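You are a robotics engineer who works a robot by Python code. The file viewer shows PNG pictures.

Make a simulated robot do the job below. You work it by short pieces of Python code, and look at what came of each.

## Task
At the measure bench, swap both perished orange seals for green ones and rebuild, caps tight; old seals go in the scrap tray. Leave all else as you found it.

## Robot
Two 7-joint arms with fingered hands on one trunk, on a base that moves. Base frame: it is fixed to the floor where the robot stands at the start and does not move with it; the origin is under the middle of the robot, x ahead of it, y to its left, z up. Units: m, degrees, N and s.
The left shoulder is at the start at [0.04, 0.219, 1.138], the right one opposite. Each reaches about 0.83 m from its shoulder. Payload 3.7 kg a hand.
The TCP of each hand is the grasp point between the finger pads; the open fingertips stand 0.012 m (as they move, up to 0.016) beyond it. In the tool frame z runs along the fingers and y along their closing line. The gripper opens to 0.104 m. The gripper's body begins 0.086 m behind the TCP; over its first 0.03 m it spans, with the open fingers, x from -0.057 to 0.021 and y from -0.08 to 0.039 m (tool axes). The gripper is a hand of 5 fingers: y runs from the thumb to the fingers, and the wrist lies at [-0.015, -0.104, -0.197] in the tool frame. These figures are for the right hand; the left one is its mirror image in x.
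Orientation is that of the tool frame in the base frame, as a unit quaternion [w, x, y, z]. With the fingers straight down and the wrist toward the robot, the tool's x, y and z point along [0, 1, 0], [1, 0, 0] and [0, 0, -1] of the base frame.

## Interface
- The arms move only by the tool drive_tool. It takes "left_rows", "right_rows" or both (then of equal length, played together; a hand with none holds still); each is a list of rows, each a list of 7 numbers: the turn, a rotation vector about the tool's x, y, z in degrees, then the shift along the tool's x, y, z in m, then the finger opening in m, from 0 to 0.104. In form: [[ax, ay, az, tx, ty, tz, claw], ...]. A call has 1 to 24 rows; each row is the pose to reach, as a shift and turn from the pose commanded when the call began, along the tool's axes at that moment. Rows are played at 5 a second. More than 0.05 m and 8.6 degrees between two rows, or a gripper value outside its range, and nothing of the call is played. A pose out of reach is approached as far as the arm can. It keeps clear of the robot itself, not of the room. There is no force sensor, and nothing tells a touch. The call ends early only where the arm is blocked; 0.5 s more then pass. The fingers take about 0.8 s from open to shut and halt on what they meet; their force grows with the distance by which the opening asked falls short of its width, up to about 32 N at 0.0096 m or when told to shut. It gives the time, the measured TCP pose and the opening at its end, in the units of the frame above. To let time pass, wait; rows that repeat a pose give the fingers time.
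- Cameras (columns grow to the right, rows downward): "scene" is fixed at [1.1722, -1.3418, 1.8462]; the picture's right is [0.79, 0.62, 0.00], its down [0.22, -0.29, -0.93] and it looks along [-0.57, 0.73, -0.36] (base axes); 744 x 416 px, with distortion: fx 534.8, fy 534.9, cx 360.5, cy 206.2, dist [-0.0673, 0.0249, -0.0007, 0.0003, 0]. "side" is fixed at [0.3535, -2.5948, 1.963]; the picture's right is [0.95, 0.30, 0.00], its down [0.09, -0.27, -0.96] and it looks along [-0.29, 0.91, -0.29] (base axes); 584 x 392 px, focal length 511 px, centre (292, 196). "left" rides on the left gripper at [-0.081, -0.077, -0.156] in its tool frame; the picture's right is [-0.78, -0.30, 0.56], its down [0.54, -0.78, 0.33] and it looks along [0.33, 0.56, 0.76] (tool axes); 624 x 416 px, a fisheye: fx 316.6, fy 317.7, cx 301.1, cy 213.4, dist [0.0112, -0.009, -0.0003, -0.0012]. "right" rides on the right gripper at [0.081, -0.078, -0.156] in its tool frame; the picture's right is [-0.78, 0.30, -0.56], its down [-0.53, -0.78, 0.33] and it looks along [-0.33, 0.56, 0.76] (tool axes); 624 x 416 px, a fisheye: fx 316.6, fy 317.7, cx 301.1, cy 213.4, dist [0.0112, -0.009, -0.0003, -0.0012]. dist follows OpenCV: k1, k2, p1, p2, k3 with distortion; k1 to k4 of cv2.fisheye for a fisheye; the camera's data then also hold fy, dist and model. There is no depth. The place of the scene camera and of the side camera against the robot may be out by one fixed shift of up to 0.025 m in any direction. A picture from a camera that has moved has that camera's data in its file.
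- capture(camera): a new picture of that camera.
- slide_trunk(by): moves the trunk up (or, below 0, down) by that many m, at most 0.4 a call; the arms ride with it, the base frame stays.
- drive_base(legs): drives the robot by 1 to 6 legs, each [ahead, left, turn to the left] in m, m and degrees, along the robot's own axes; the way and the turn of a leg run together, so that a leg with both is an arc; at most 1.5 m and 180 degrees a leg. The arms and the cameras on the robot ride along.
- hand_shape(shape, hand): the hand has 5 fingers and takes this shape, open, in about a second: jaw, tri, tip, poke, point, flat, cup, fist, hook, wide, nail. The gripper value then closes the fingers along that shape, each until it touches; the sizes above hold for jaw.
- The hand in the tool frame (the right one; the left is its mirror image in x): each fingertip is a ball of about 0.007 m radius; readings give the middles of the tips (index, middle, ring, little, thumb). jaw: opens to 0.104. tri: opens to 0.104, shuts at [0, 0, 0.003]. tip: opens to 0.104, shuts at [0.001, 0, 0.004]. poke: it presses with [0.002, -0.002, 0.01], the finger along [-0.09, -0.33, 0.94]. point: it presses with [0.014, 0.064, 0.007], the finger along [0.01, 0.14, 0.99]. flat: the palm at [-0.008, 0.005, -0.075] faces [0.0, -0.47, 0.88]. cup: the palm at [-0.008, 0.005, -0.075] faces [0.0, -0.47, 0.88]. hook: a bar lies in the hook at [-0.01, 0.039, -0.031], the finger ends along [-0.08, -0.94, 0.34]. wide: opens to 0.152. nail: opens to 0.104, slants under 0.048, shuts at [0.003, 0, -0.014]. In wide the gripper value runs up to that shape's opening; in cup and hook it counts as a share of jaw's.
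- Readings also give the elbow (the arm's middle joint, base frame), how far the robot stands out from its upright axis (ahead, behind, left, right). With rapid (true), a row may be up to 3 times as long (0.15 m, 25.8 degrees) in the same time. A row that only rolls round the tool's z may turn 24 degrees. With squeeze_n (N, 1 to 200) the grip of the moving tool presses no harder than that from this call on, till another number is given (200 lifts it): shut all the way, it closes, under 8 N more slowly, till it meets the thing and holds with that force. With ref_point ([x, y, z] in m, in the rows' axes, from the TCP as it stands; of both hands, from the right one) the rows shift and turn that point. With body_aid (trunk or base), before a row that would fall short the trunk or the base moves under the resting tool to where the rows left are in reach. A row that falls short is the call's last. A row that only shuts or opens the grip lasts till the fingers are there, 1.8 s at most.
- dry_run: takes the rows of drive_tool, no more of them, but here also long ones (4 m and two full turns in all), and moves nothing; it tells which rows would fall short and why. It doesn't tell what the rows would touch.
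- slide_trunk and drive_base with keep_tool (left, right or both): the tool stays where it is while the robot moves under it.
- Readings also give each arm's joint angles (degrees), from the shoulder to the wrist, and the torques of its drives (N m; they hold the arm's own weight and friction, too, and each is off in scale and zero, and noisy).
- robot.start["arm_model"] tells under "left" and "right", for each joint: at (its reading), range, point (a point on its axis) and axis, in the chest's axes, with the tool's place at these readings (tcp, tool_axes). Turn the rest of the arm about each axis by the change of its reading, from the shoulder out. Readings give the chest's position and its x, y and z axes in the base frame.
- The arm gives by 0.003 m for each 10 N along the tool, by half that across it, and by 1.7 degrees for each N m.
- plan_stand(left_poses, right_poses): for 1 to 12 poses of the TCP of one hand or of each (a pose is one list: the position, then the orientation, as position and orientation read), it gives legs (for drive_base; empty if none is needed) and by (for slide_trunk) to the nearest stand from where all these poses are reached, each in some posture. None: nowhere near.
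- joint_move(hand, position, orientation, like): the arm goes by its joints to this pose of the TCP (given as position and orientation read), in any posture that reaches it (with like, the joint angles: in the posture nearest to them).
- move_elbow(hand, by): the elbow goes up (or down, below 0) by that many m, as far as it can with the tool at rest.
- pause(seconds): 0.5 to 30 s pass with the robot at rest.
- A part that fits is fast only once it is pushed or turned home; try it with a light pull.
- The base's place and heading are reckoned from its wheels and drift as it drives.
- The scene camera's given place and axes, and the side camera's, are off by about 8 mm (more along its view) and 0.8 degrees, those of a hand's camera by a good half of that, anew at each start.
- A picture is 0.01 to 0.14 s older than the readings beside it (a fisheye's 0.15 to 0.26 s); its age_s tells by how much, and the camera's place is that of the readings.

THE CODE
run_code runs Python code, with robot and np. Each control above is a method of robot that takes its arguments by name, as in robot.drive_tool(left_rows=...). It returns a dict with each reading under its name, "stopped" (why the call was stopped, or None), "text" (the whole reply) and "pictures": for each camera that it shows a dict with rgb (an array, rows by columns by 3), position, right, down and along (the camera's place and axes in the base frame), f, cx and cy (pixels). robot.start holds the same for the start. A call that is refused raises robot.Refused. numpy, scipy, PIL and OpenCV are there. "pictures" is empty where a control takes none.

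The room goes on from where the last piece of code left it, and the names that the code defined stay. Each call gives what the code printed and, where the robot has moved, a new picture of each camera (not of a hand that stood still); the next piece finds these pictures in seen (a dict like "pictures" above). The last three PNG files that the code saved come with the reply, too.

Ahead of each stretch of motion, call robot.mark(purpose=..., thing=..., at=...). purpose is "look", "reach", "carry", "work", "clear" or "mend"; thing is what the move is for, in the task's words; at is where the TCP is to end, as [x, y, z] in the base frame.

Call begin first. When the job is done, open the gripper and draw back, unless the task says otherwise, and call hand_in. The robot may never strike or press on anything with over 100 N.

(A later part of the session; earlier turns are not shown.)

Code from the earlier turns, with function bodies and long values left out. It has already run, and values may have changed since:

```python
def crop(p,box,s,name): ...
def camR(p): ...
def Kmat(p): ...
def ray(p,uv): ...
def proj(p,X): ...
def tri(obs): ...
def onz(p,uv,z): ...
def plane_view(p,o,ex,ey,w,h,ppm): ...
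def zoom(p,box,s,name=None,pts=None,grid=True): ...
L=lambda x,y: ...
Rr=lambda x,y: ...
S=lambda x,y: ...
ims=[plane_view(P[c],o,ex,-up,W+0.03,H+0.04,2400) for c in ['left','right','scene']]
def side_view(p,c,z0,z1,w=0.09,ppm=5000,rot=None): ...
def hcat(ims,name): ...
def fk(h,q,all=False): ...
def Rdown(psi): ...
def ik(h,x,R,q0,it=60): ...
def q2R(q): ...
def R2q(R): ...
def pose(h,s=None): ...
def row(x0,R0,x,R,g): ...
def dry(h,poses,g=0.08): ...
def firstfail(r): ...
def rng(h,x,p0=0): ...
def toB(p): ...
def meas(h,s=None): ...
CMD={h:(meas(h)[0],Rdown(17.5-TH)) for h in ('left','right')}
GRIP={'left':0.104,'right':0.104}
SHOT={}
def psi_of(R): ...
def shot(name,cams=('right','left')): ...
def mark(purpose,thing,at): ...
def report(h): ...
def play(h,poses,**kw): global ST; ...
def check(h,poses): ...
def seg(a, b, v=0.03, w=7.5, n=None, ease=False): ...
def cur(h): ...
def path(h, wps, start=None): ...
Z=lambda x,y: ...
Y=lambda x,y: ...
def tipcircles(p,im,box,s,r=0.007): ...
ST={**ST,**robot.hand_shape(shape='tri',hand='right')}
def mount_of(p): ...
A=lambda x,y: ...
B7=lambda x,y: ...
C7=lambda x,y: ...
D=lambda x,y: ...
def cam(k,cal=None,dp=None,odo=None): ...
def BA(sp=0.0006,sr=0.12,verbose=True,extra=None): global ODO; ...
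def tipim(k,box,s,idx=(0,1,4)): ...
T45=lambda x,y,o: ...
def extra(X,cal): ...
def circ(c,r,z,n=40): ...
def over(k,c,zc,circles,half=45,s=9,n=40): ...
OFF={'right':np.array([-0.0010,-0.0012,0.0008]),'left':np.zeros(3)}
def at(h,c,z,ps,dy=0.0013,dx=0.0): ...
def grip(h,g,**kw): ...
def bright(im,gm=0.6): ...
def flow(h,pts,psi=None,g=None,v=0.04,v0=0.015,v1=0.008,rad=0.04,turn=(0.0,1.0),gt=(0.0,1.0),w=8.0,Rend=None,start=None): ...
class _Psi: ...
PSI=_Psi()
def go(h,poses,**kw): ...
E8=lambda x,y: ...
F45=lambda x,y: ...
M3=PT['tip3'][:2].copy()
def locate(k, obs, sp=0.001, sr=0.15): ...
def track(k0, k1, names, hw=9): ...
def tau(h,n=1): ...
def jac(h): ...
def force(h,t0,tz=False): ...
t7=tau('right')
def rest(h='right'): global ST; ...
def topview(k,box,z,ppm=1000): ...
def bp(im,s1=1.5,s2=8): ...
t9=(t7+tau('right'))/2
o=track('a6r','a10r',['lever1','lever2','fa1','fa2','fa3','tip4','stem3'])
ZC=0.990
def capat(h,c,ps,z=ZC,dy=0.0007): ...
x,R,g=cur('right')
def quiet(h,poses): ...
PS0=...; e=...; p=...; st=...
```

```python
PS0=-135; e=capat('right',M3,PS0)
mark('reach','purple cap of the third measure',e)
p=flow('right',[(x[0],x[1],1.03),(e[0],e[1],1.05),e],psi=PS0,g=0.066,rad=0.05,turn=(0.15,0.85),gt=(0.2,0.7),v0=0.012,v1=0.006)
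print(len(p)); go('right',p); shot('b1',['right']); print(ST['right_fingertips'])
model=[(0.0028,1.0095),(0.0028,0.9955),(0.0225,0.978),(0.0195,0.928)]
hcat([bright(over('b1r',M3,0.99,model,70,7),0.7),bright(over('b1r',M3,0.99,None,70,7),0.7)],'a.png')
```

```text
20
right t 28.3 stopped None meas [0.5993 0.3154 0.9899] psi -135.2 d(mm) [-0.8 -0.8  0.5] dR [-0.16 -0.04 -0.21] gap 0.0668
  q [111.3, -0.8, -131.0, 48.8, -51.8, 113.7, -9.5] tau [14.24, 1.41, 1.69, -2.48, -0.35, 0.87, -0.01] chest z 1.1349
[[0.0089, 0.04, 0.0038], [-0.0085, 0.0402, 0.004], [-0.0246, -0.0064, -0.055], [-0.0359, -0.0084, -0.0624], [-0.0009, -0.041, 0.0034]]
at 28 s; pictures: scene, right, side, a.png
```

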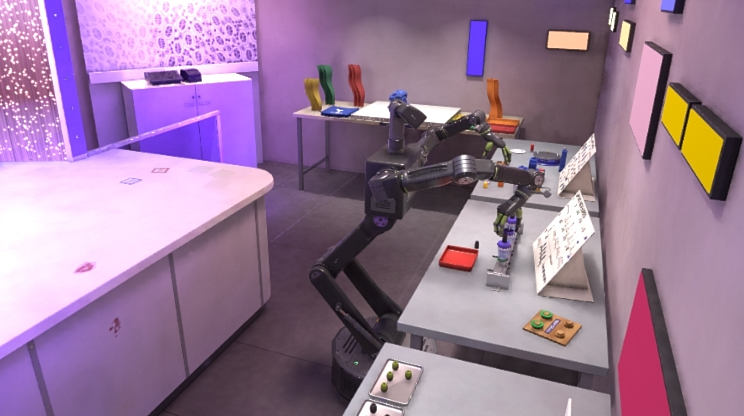

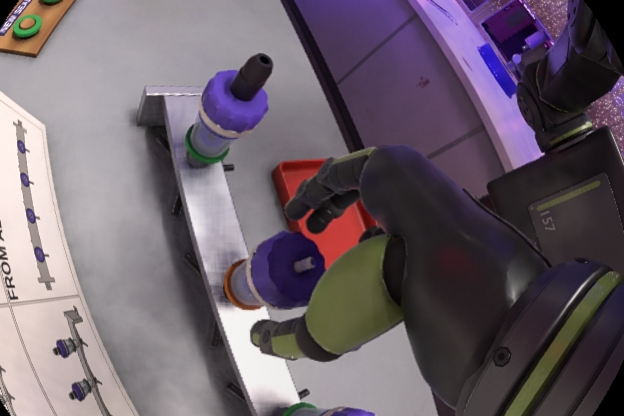

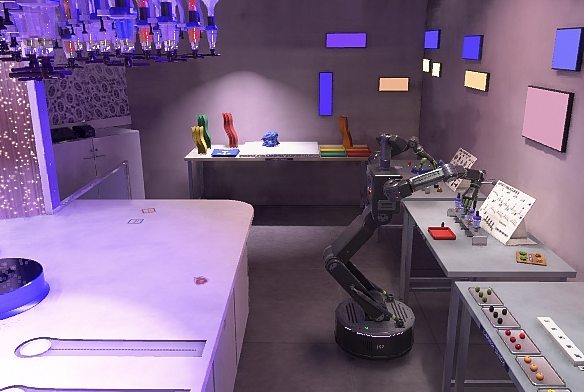

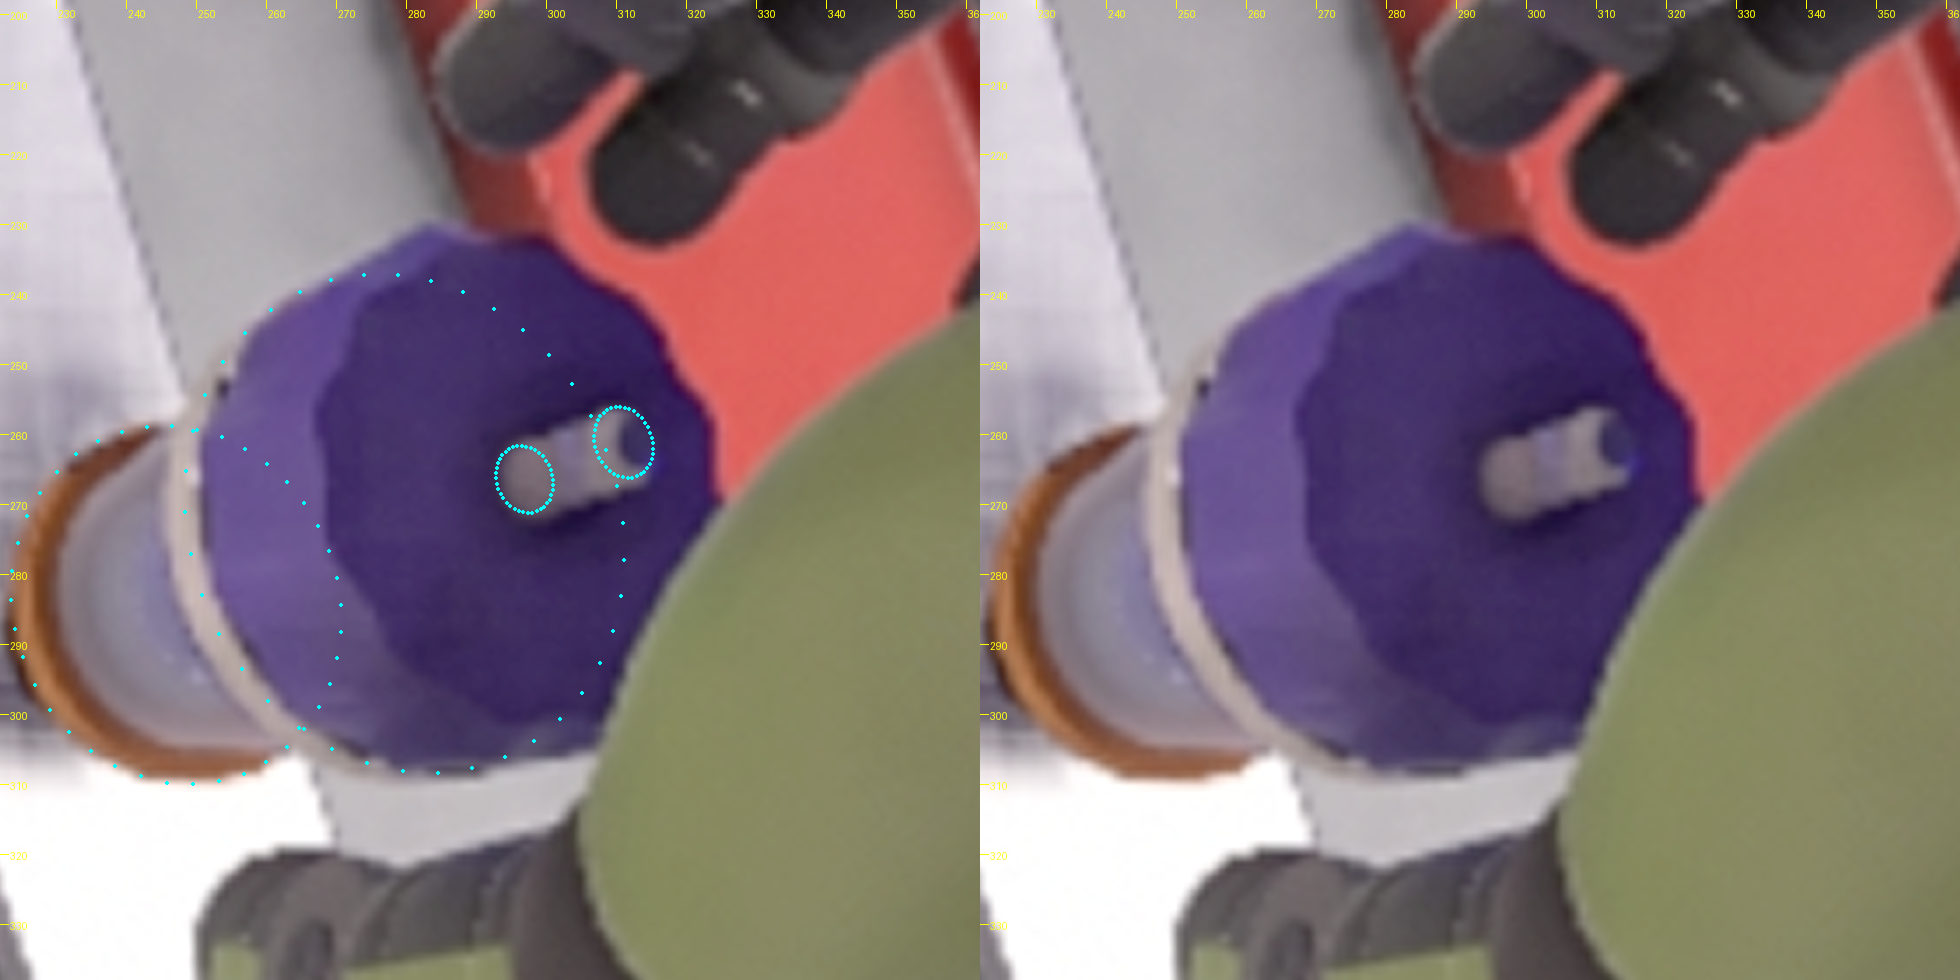

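```python
mark('work','unscrew the purple cap of the third measure',CMD['right'][0])
grip('right',0.0,squeeze_n=30); shot('b2',['right']); tb=tau('right')
def turn(h,c,p0,p1,z0,z1,step=12,g=None,ease=True):
    n=int(np.ceil(abs(p1-p0)/step))+(2 if ease else 0); w=np.ones(n)
    if ease: w[0]=w[-1]=0.35; w[1]=w[-2]=0.7
    s=np.cumsum(w)/w.sum()
    return [(capat(h,c,p0+(p1-p0)*t,z0+(z1-z0)*t),Rdown(p0+(p1-p0)*t),GRIP[h] if g is None else g) for t in s]
go('right',turn('right',M3,-135,-90,ZC,ZC+0.0004,step=9)); shot('b3',['right']); print(ST['right_fingertips'])
hcat([bright(zoom(SHOT[k],(215,195,345,335),7),0.7) for k in ('b2r','b3r')],'a.png')
```

```text
right t 30.4 stopped None meas [0.602  0.314  0.9901] psi -135.1 d(mm) [ 1.9 -2.2  0.7] dR [-0.26  0.02 -0.09] gap 0.0301
  q [111.4, -0.7, -131.0, 49.0, -51.8, 113.6, -9.5] tau [14.91, 0.56, 2.12, -2.3, 0.22, 0.65, -0.01] chest z 1.1351
  tips [[0.0096, 0.0223, 0.0032], [-0.0102, 0.0252, 0.0038], [-0.0004, -0.0257, 0.0029]]
right t 32.1 stopped None meas [0.6013 0.3155 0.9887] psi -90.3 d(mm) [ 1.7 -0.9 -1.1] dR [ 0.    0.   -0.31] gap 0.0296
  q [118.8, 5.6, -126.7, 75.7, -72.9, 99.6, -34.6] tau [14.28, 1.38, 3.29, -1.49, 0.55, 1.15, -0.23] chest z 1.1384
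[[0.01, 0.0218, 0.004], [-0.0082, 0.0245, 0.0041], [-0.0253, -0.0045, -0.0663], [-0.0372, -0.005, -0.0718], [-0.0027, -0.0276, 0.003]]
at 32 s; pictures: scene, right, side, a.png
```

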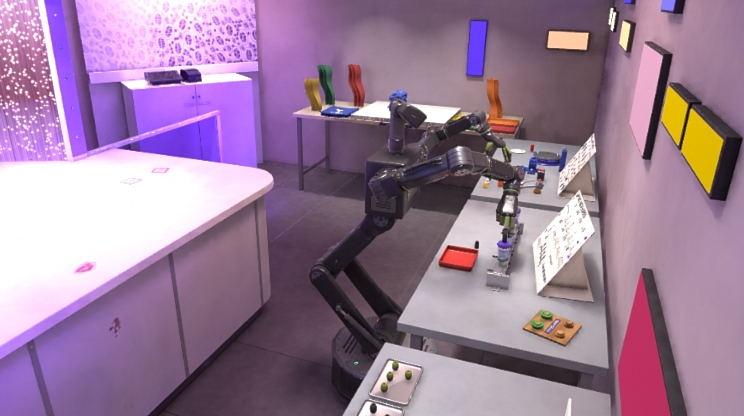

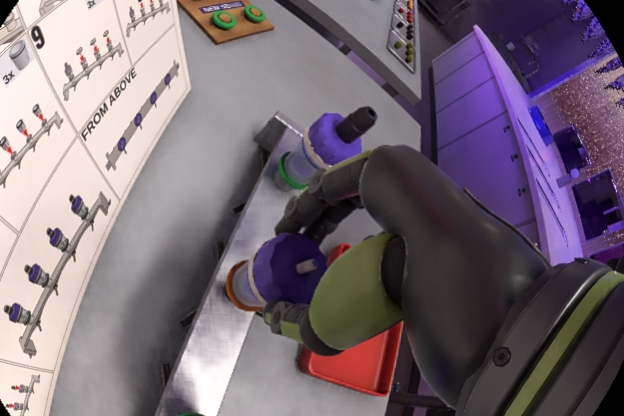

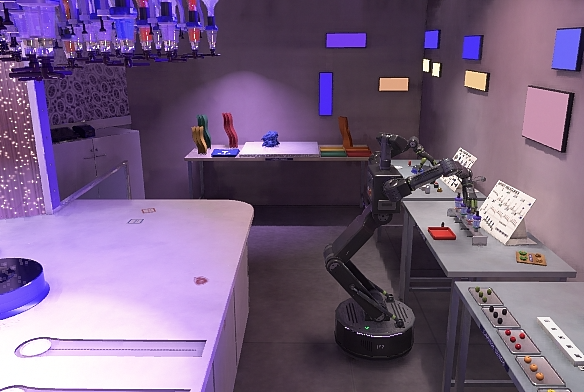

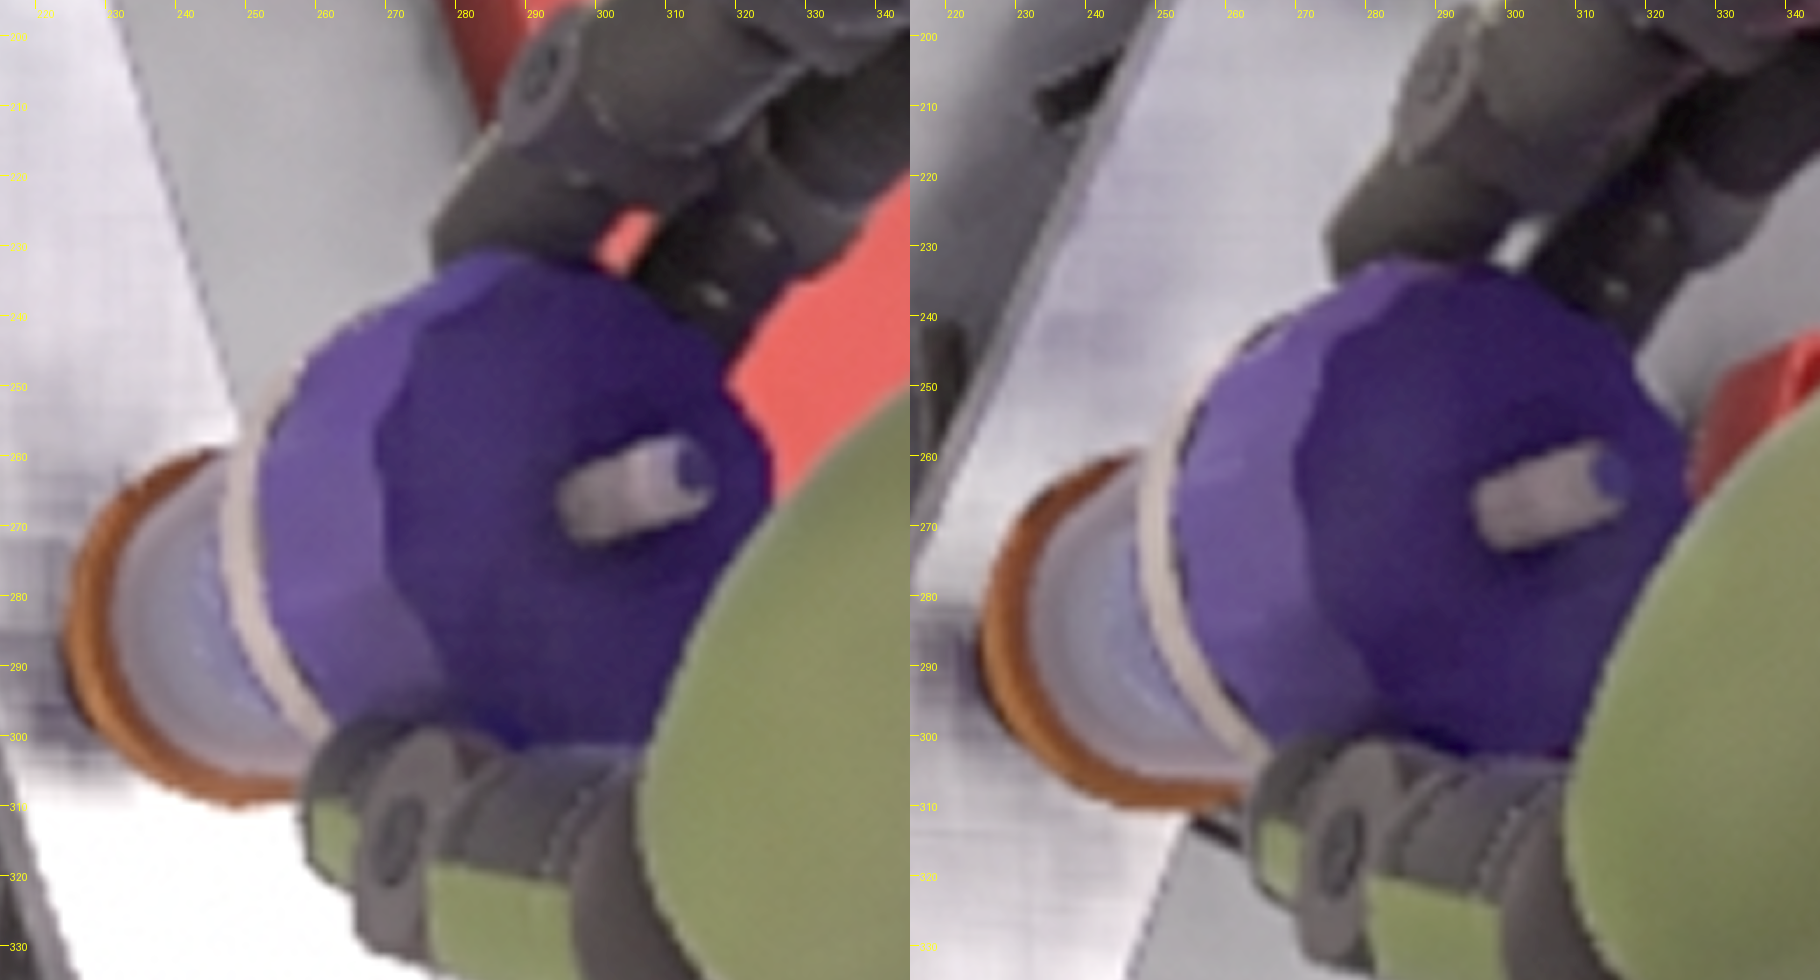

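```python
go('right',turn('right',M3,-90,45,ZC+0.0004,ZC+0.0015,step=12)[:0]+turn('right',M3,-90,45,ZC+0.0004,ZC+0.0015,step=8.4)); shot('b4',['right']); print(ST['right_fingertips'])
hcat([bright(zoom(SHOT[k],(215,195,345,335),7),0.7) for k in ('b3r','b4r')],'a.png')
```

```text
right t 36.3 stopped None meas [0.598  0.3163 0.9903] psi 45.2 d(mm) [-1.1  1.1 -0.6] dR [0.   0.   0.24] gap 0.0295
  q [115.1, 43.9, -114.5, 101.6, -79.6, 43.6, -170.3] tau [12.84, -0.04, 4.87, -2.49, -0.9, -0.32, -0.16] chest z 1.1365
[[0.0107, 0.0223, 0.0038], [-0.0082, 0.0245, 0.0041], [-0.0253, -0.0045, -0.0663], [-0.0372, -0.005, -0.0718], [0.001, -0.0275, 0.003]]
at 36 s; pictures: scene, right, side, a.png
```

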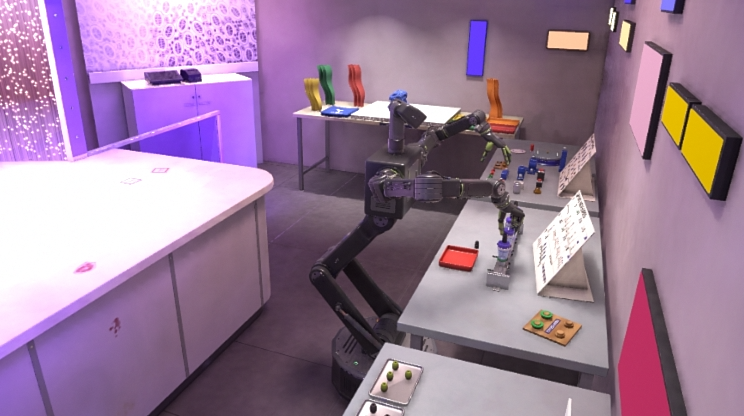

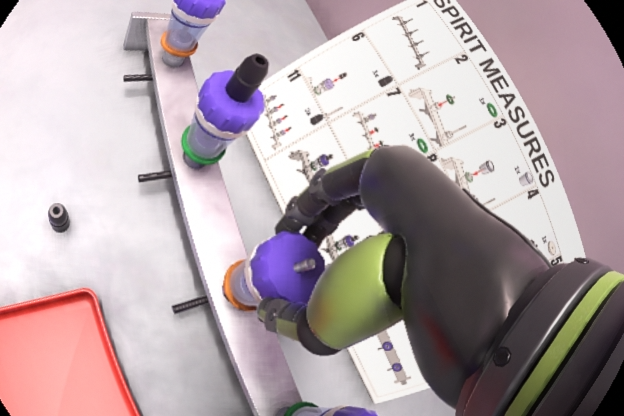

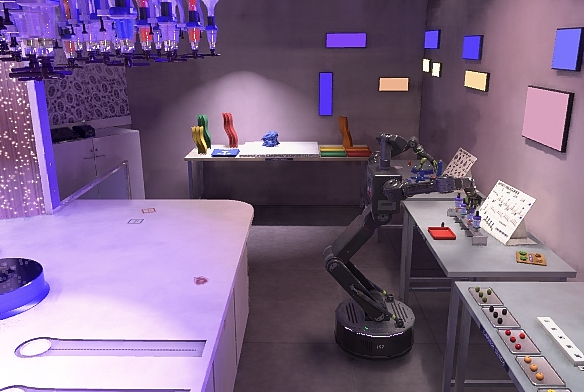

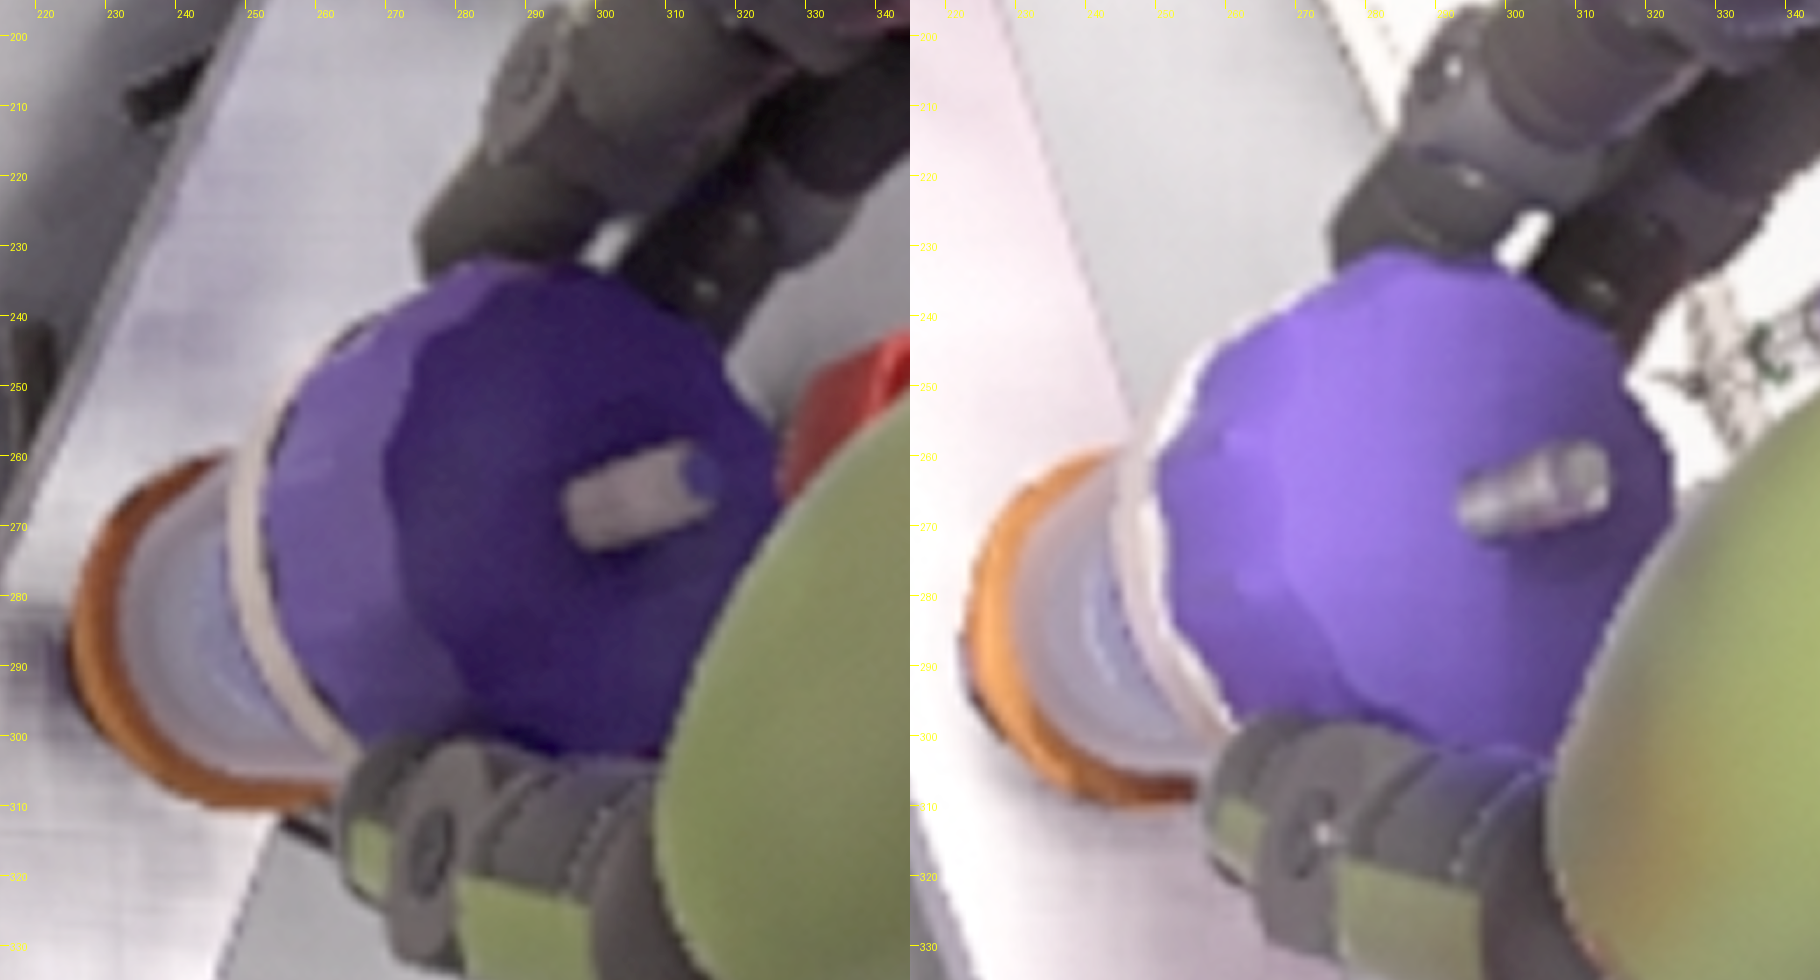

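```python
x,R,g=cur('right'); t0=tau('right')
play('right',[(x+[0,0,0.002],R,g),(x+[0,0,0.004],R,g),(x+[0,0,0.004],R,g)]); print(force('right',t0)); shot('b5',['right']); print(ST['right_fingertips'])
hcat([bright(zoom(SHOT[k],(215,195,345,335),7),0.9) for k in ('b4r','b5r')],'a.png')
```

```text
right t 37.0 stopped None meas [0.5979 0.3162 0.9907] psi 45.4 d(mm) [-1.2  0.9 -4.2] dR [-0.14  0.22  0.38] gap 0.0289
  q [115.1, 44.1, -114.4, 101.6, -79.4, 43.9, -170.5] tau [16.08, 0.78, 6.23, -2.51, -1.04, -0.69, -0.04] chest z 1.1365
[ 1.49  0.77 -5.38]
[[0.0107, 0.0223, 0.0038], [-0.0082, 0.0245, 0.0041], [-0.0253, -0.0045, -0.0663], [-0.0372, -0.005, -0.0718], [0.001, -0.0275, 0.003]]
at 37 s; pictures: scene, side, a.png
```

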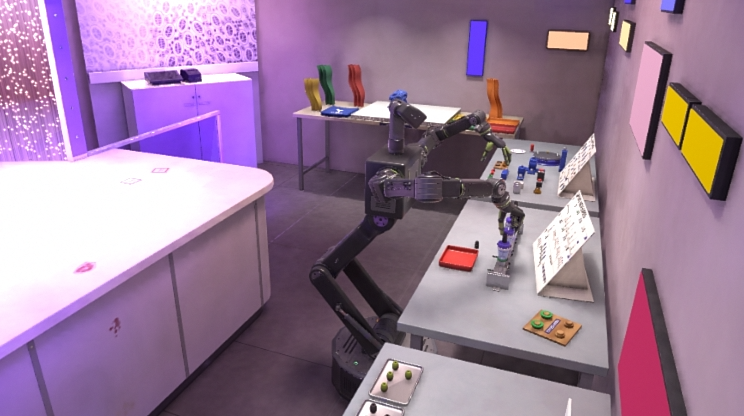

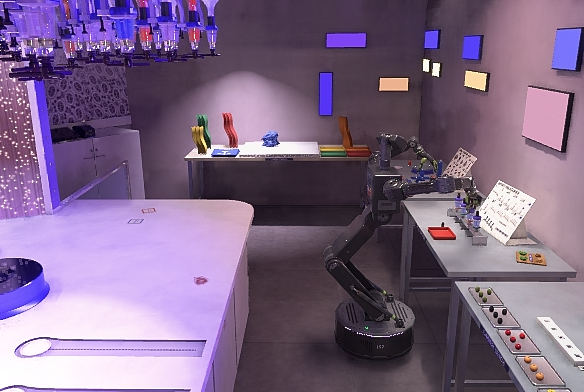

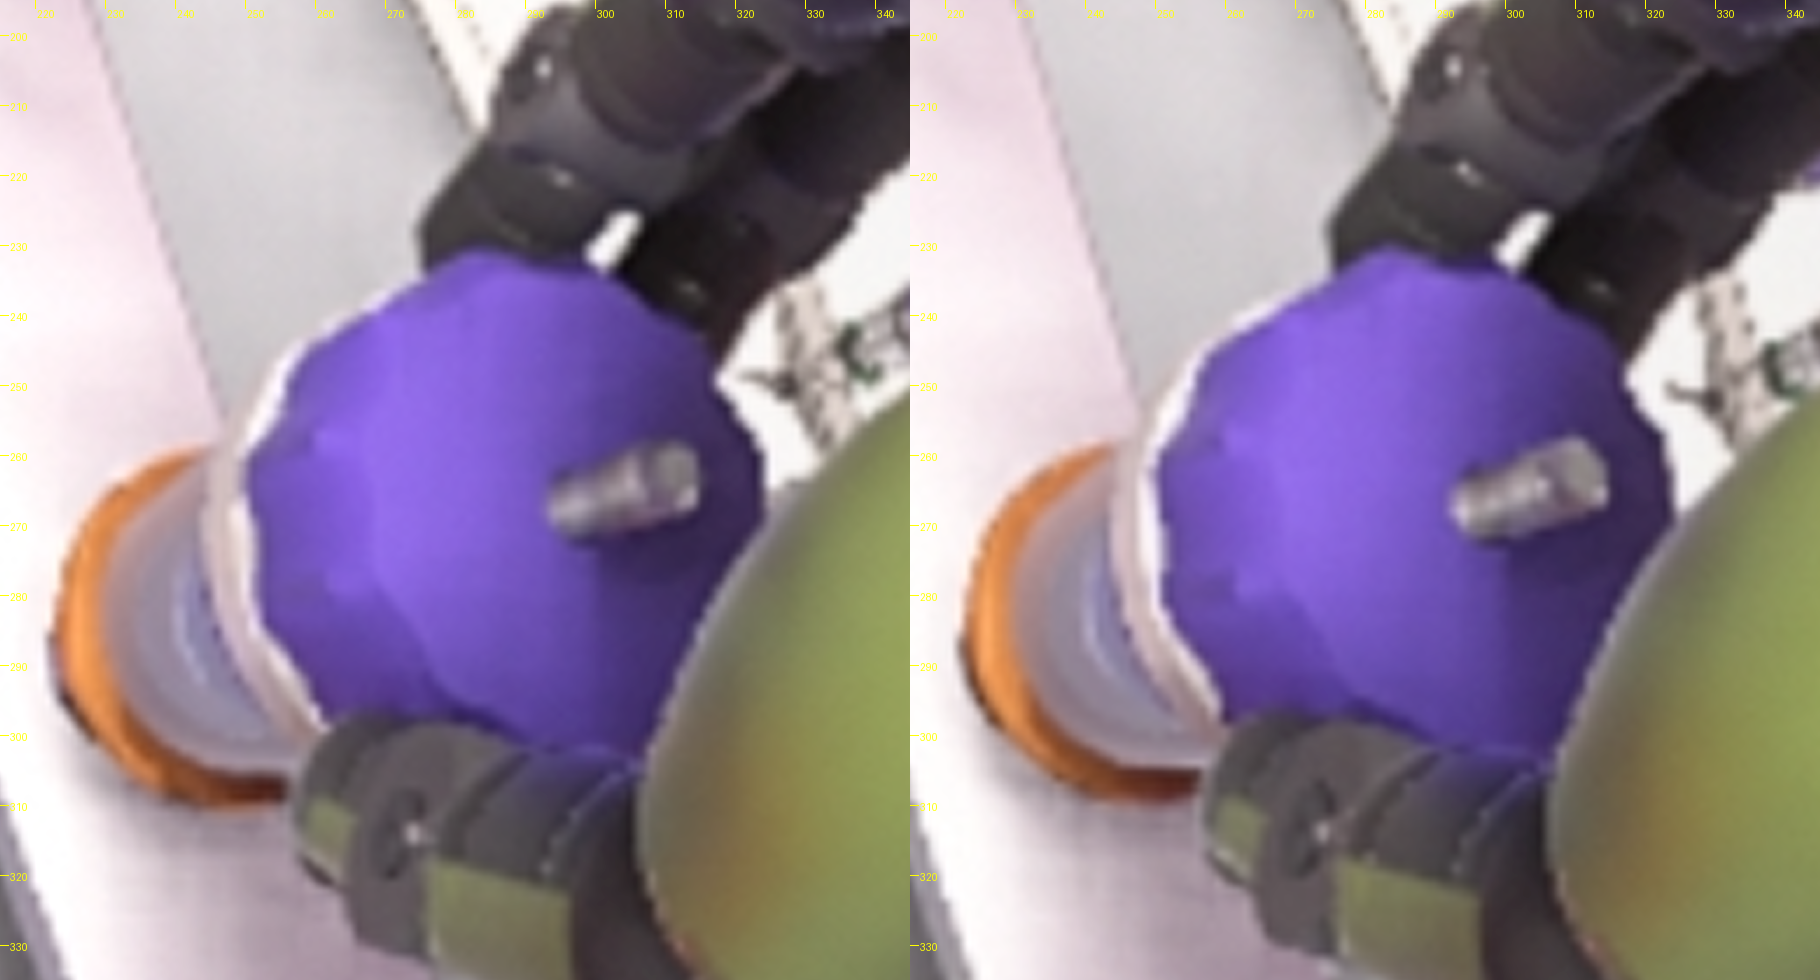

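```python
def rewind(h,c,p1,z,go_=0.062,step=16):
    x,R,g=cur(h); p0=PSI[h]; s=capat(h,c,p0,z)
    return [(s,R,0.040),(s,R,0.052),(s,R,go_)]+turn(h,c,p0,p1,z,z,step=step,g=go_)
p=rewind('right',M3,-135,ZC+0.0007)
try: go('right',p)
except robot.Refused as e: print('refused',e)
if abs(PSI['right']+135)<1:
    grip('right',0.0,squeeze_n=25)
    p=turn('right',M3,-135,45,ZC+0.0007,ZC+0.0025,step=12); x,R,g=p[-1]
    go('right',p+[(x+[0,0,0.003],R,g)]); shot('b6',['right']); print(ST['right_fingertips'])
    hcat([bright(zoom(SHOT[k],(215,195,345,335),7),0.9) for k in ('b5r','b6r')],'a.png')
```

```text
right t 41.4 stopped None meas [0.6001 0.3166 0.9909] psi -135.1 d(mm) [0.  0.4 0.8] dR [-0.14  0.22 -0.09] gap 0.0608
  q [109.2, 0.5, -125.2, 48.4, -56.7, 116.1, -7.9] tau [14.27, 1.25, 2.05, -2.09, -0.37, 0.78, -0.03] chest z 1.1366
right t 43.1 stopped None meas [0.5993 0.3155 0.9917] psi -135.0 d(mm) [-0.8 -0.7  1.6] dR [-0.14  0.22  0.02] gap 0.0339
  q [109.3, 0.6, -125.2, 48.8, -56.8, 116.0, -7.9] tau [14.88, 1.12, 2.55, -1.79, 0.46, 0.47, 0.03] chest z 1.1366
  tips [[0.0097, 0.0243, 0.0041], [-0.0093, 0.0259, 0.0041], [0.0009, -0.0268, 0.0027]]
right t 47.0 stopped None meas [0.5966 0.3157 0.9921] psi 45.2 d(mm) [-2.5  0.5 -2.8] dR [-0.1   0.06  0.24] gap 0.0332
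  q [115.3, 44.0, -114.5, 101.7, -79.6, 43.9, -170.2] tau [13.79, 0.27, 5.75, -2.57, -0.8, -0.99, -0.09] chest z 1.1379
[[0.0099, 0.024, 0.0045], [-0.0093, 0.0259, 0.0041], [-0.0248, -0.0041, -0.0645], [-0.0367, -0.0048, -0.0702], [0.0009, -0.0268, 0.0027]]
at 47 s; pictures: scene, right, side, a.png
```

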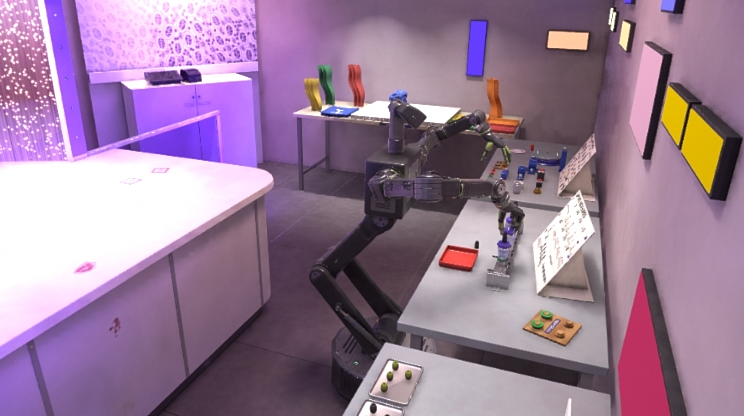

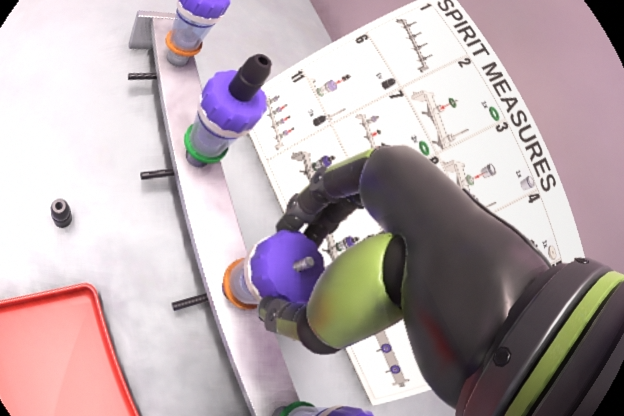

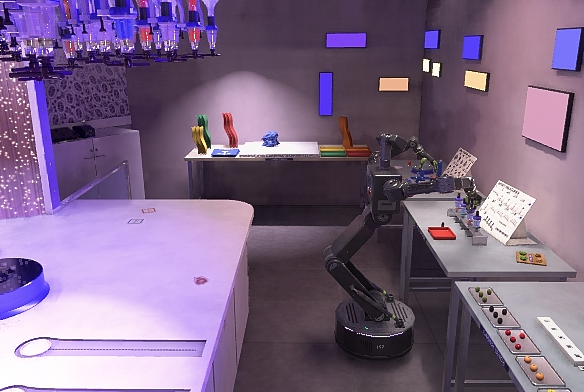

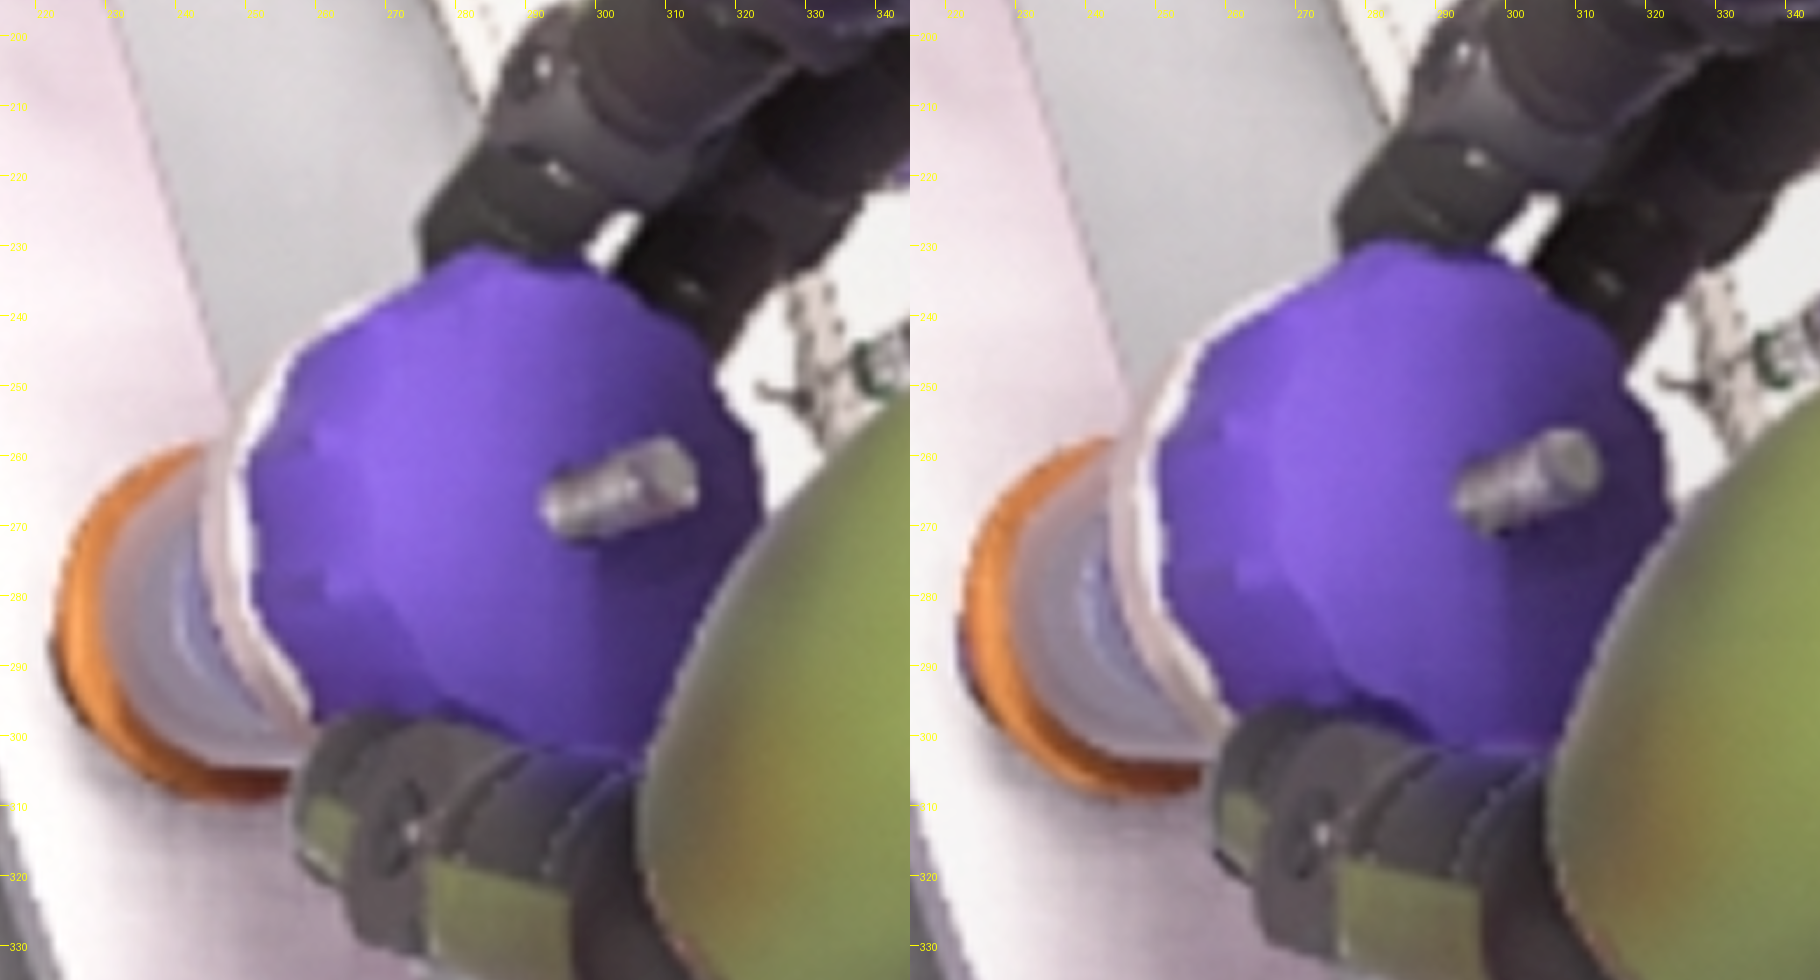

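```python
def unscrew_stroke(h,c,p0,p1,z,name):
    if not go(h,rewind(h,c,p0,z)): return
    grip(h,0.0,squeeze_n=20)
    p=turn(h,c,p0,p1,z,z+0.0015,step=12); x,R,g=p[-1]
    go(h,p+[(x+[0,0,0.003],R,g),(x+[0,0,0.003],R,g)]); shot(name,[h])
unscrew_stroke('right',M3,-133,45,ZC+0.001,'b7')
hcat([bright(zoom(SHOT[k],(215,195,345,335),7),0.9) for k in ('b6r','b7r')],'a.png')
```

```text
right t 51.4 stopped None meas [0.6009 0.3166 0.9899] psi -133.5 d(mm) [ 0.9  0.3 -0.5] dR [-0.14  0.21 -0.45] gap 0.0608
  q [109.4, 0.3, -125.8, 49.0, -57.1, 115.4, -9.3] tau [14.6, 1.22, 2.11, -2.41, -0.42, 0.87, -0.01] chest z 1.1387
right t 52.9 stopped None meas [0.6011 0.3147 0.9904] psi -133.1 d(mm) [ 1.  -1.5  0. ] dR [-0.24  0.27 -0.09] gap 0.0393
  q [109.5, 0.3, -125.8, 49.1, -57.2, 115.4, -9.5] tau [15.09, 1.32, 2.39, -2.1, 0.04, 0.48, 0.01] chest z 1.1389
  tips [[0.0085, 0.0266, 0.0043], [-0.009, 0.0265, 0.0046], [-0.0005, -0.0261, 0.0019]]
right t 56.9 stopped None meas [0.5961 0.3164 0.9912] psi 45.1 d(mm) [-3.   1.2 -3.7] dR [-0.39  0.24  0.13] gap 0.0351
  q [115.5, 43.8, -114.5, 101.6, -79.3, 44.3, -170.2] tau [14.78, 0.67, 5.89, -2.64, -1.16, -1.02, -0.08] chest z 1.1352
at 57 s; pictures: scene, side, a.png
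```

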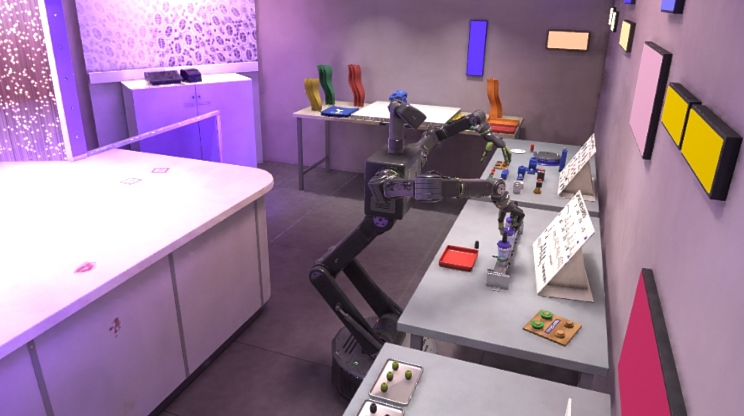

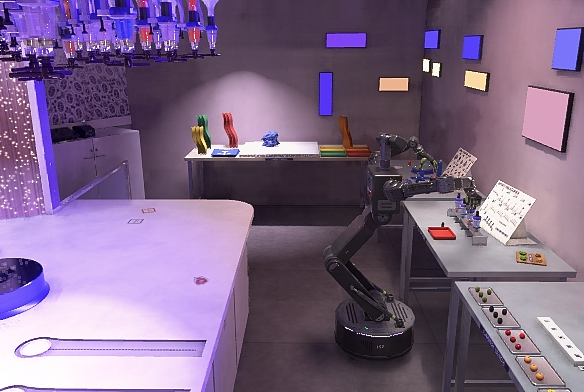

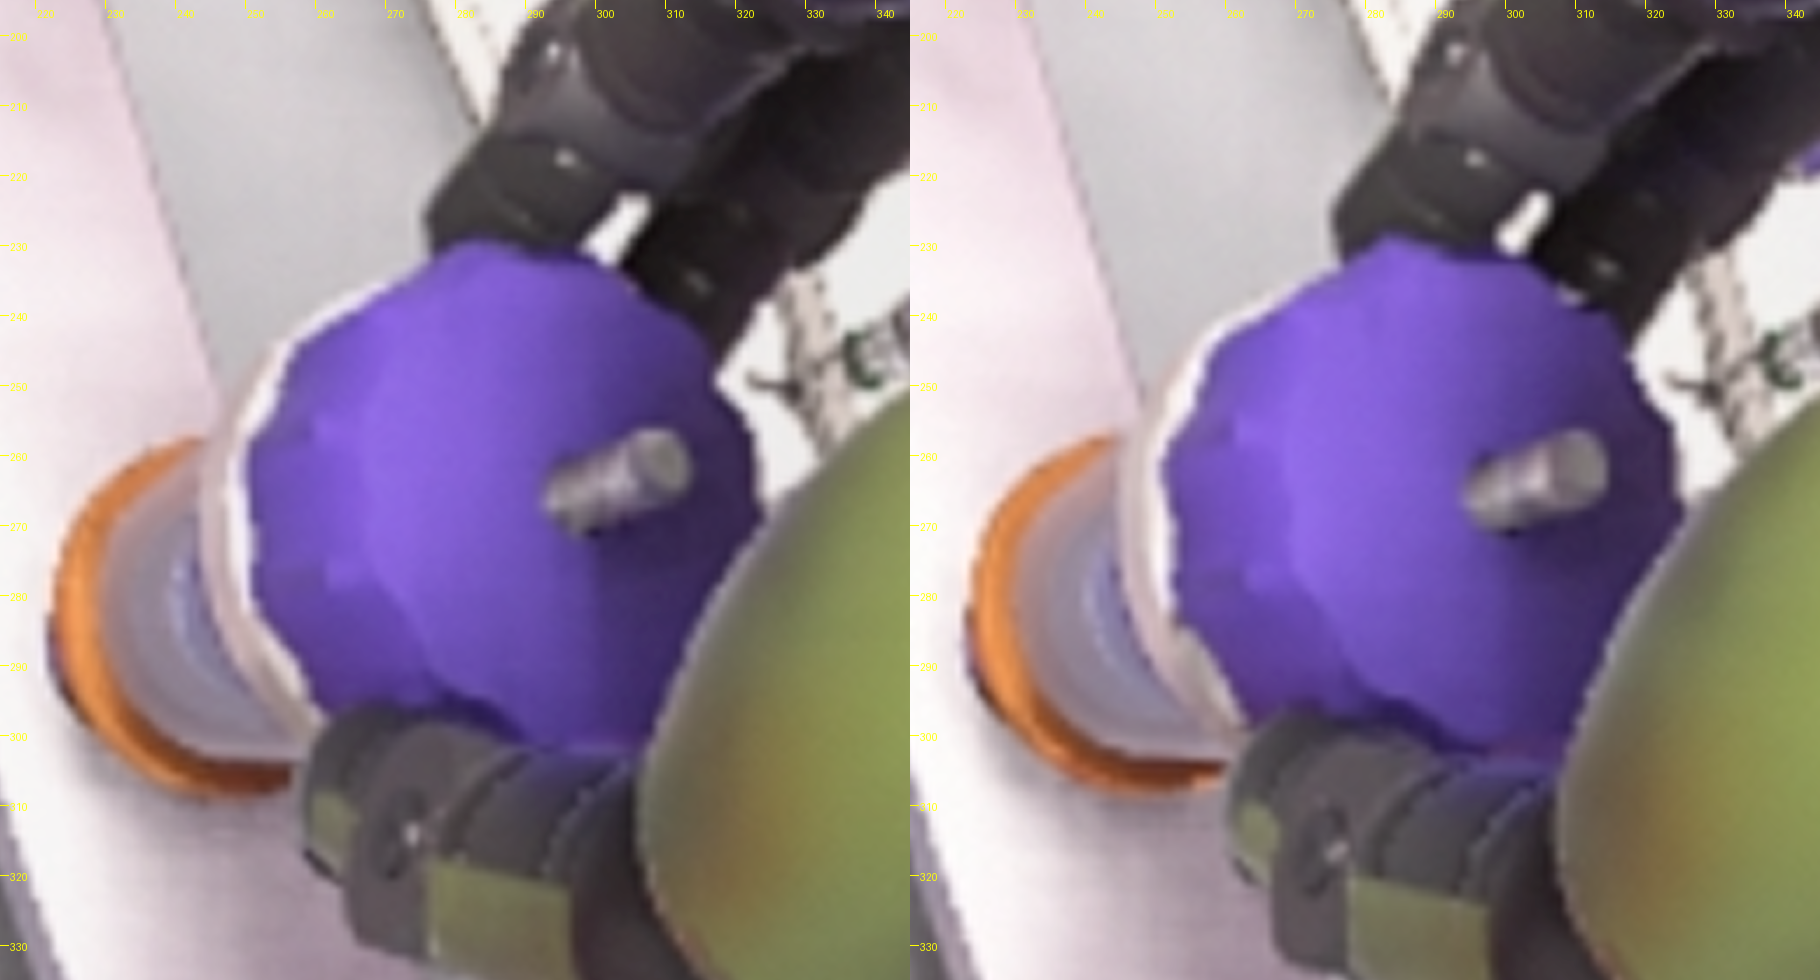

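```python
import matplotlib; matplotlib.use('Agg'); import matplotlib.pyplot as plt
from scipy.ndimage import map_coordinates
fig,ax=plt.subplots(2,1,figsize=(16,12))
ims=[]
for k in ('b1r','b2r','b3r','b4r','b5r','b6r','b7r'):
    im=SHOT[k]['rgb'].astype(float)
    # purple mask, subpixel
    pur=(im[...,2]-im[...,1])/(im[...,2]+im[...,1]+1)
    stem=np.clip((0.30-pur)/0.2,0,1)[250:280,285:320]; 
    yy,xx=np.mgrid[250:280,285:320]; keep=(xx-303)**2/14**2+(yy-264.5)**2/10**2<1
    w=stem*keep; print(k,'stem area %.1f'%w.sum(),'centroid %.2f %.2f'%((w*xx).sum()/w.sum(),(w*yy).sum()/w.sum()))
    cy=(w*yy).sum()/w.sum(); t=np.arange(-90,30,0.1); d=np.array([0.95,-0.31])
    prof=np.mean([map_coordinates(pur,[cy+t*d[1]+o*d[0],304+t*d[0]-o*d[1]],order=3) for o in (-1,0,1)],0)
    ax[0].plot(t,prof,label=k)
    prof=np.mean([map_coordinates(im.mean(2),[cy+t*d[1]+o*d[0],304+t*d[0]-o*d[1]],order=3) for o in (-1,0,1)],0)
    ax[1].plot(t,prof,label=k)
    ims.append(bright(zoom(SHOT[k],(286,250,320,280),12),0.8))
ax[0].legend(); ax[0].grid(); ax[1].grid(); plt.savefig('b.png'); hcat([ims[i] for i in (0,3,5,6)],'a.png')
```

```text
Traceback (most recent call last):
  File "code38", line 2, in <module>
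    import matplotlib; matplotlib.use('Agg'); import matplotlib.pyplot as plt
    ^^^^^^^^^^^^^^^^^
ModuleNotFoundError: No module named 'matplotlib'
at 57 s; pictures: none, as the robot has not moved
```

```python
from scipy.ndimage import map_coordinates
ims=[]
for k in ('b1r','b2r','b3r','b4r','b5r','b6r','b7r'):
    im=SHOT[k]['rgb'].astype(float)
    pur=(im[...,2]-im[...,1])/(im[...,2]+im[...,1]+1)
    stem=np.clip((0.30-pur)/0.2,0,1)[250:280,285:320]
    yy,xx=np.mgrid[250:280,285:320]; keep=(xx-303)**2/14**2+(yy-264.5)**2/10**2<1
    w=stem*keep; cy=(w*yy).sum()/w.sum(); t=np.arange(-90,30,0.1); d=np.array([0.95,-0.31])
    prof=np.mean([map_coordinates(pur,[cy+t*d[1]+o*d[0],304+t*d[0]-o*d[1]],order=3) for o in (-1,0,1)],0)
    cr=t[1:][np.diff((prof>0.2)*1)!=0]; cr2=t[1:][np.diff((prof<-0.15)*1)!=0]
    print(k,'stem area %.1f'%w.sum(),'purple edges',cr.round(1),'orange edges',cr2.round(1))
    ims.append(bright(zoom(SHOT[k],(286,250,320,280),12),0.8))
hcat([ims[i] for i in (0,3,5,6)],'a.png')
```

```text
b1r stem area 179.7 purple edges [-54.2 -10.6   7.   21.1] orange edges [-84.3 -77.7]
b2r stem area 199.4 purple edges [-53.2  -9.3   8.1  22.2] orange edges [-82.9 -76.9]
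b3r stem area 195.6 purple edges [-51.7  -8.3   9.1  23.7] orange edges [-82.3 -76.3]
b4r stem area 194.9 purple edges [-54.6 -11.   11.6  19.5] orange edges [-83.5 -77.8]
b5r stem area 214.2 purple edges [-54.9 -11.8  11.2  19. ] orange edges [-84.5 -77.6]
b6r stem area 198.7 purple edges [-55.1 -11.6  10.3  18.8] orange edges [-83.5 -78.3]
b7r stem area 197.8 purple edges [-53.5  -9.9  11.4  20.4] orange edges [-82.7 -77.1]
at 57 s; pictures: a.png
```

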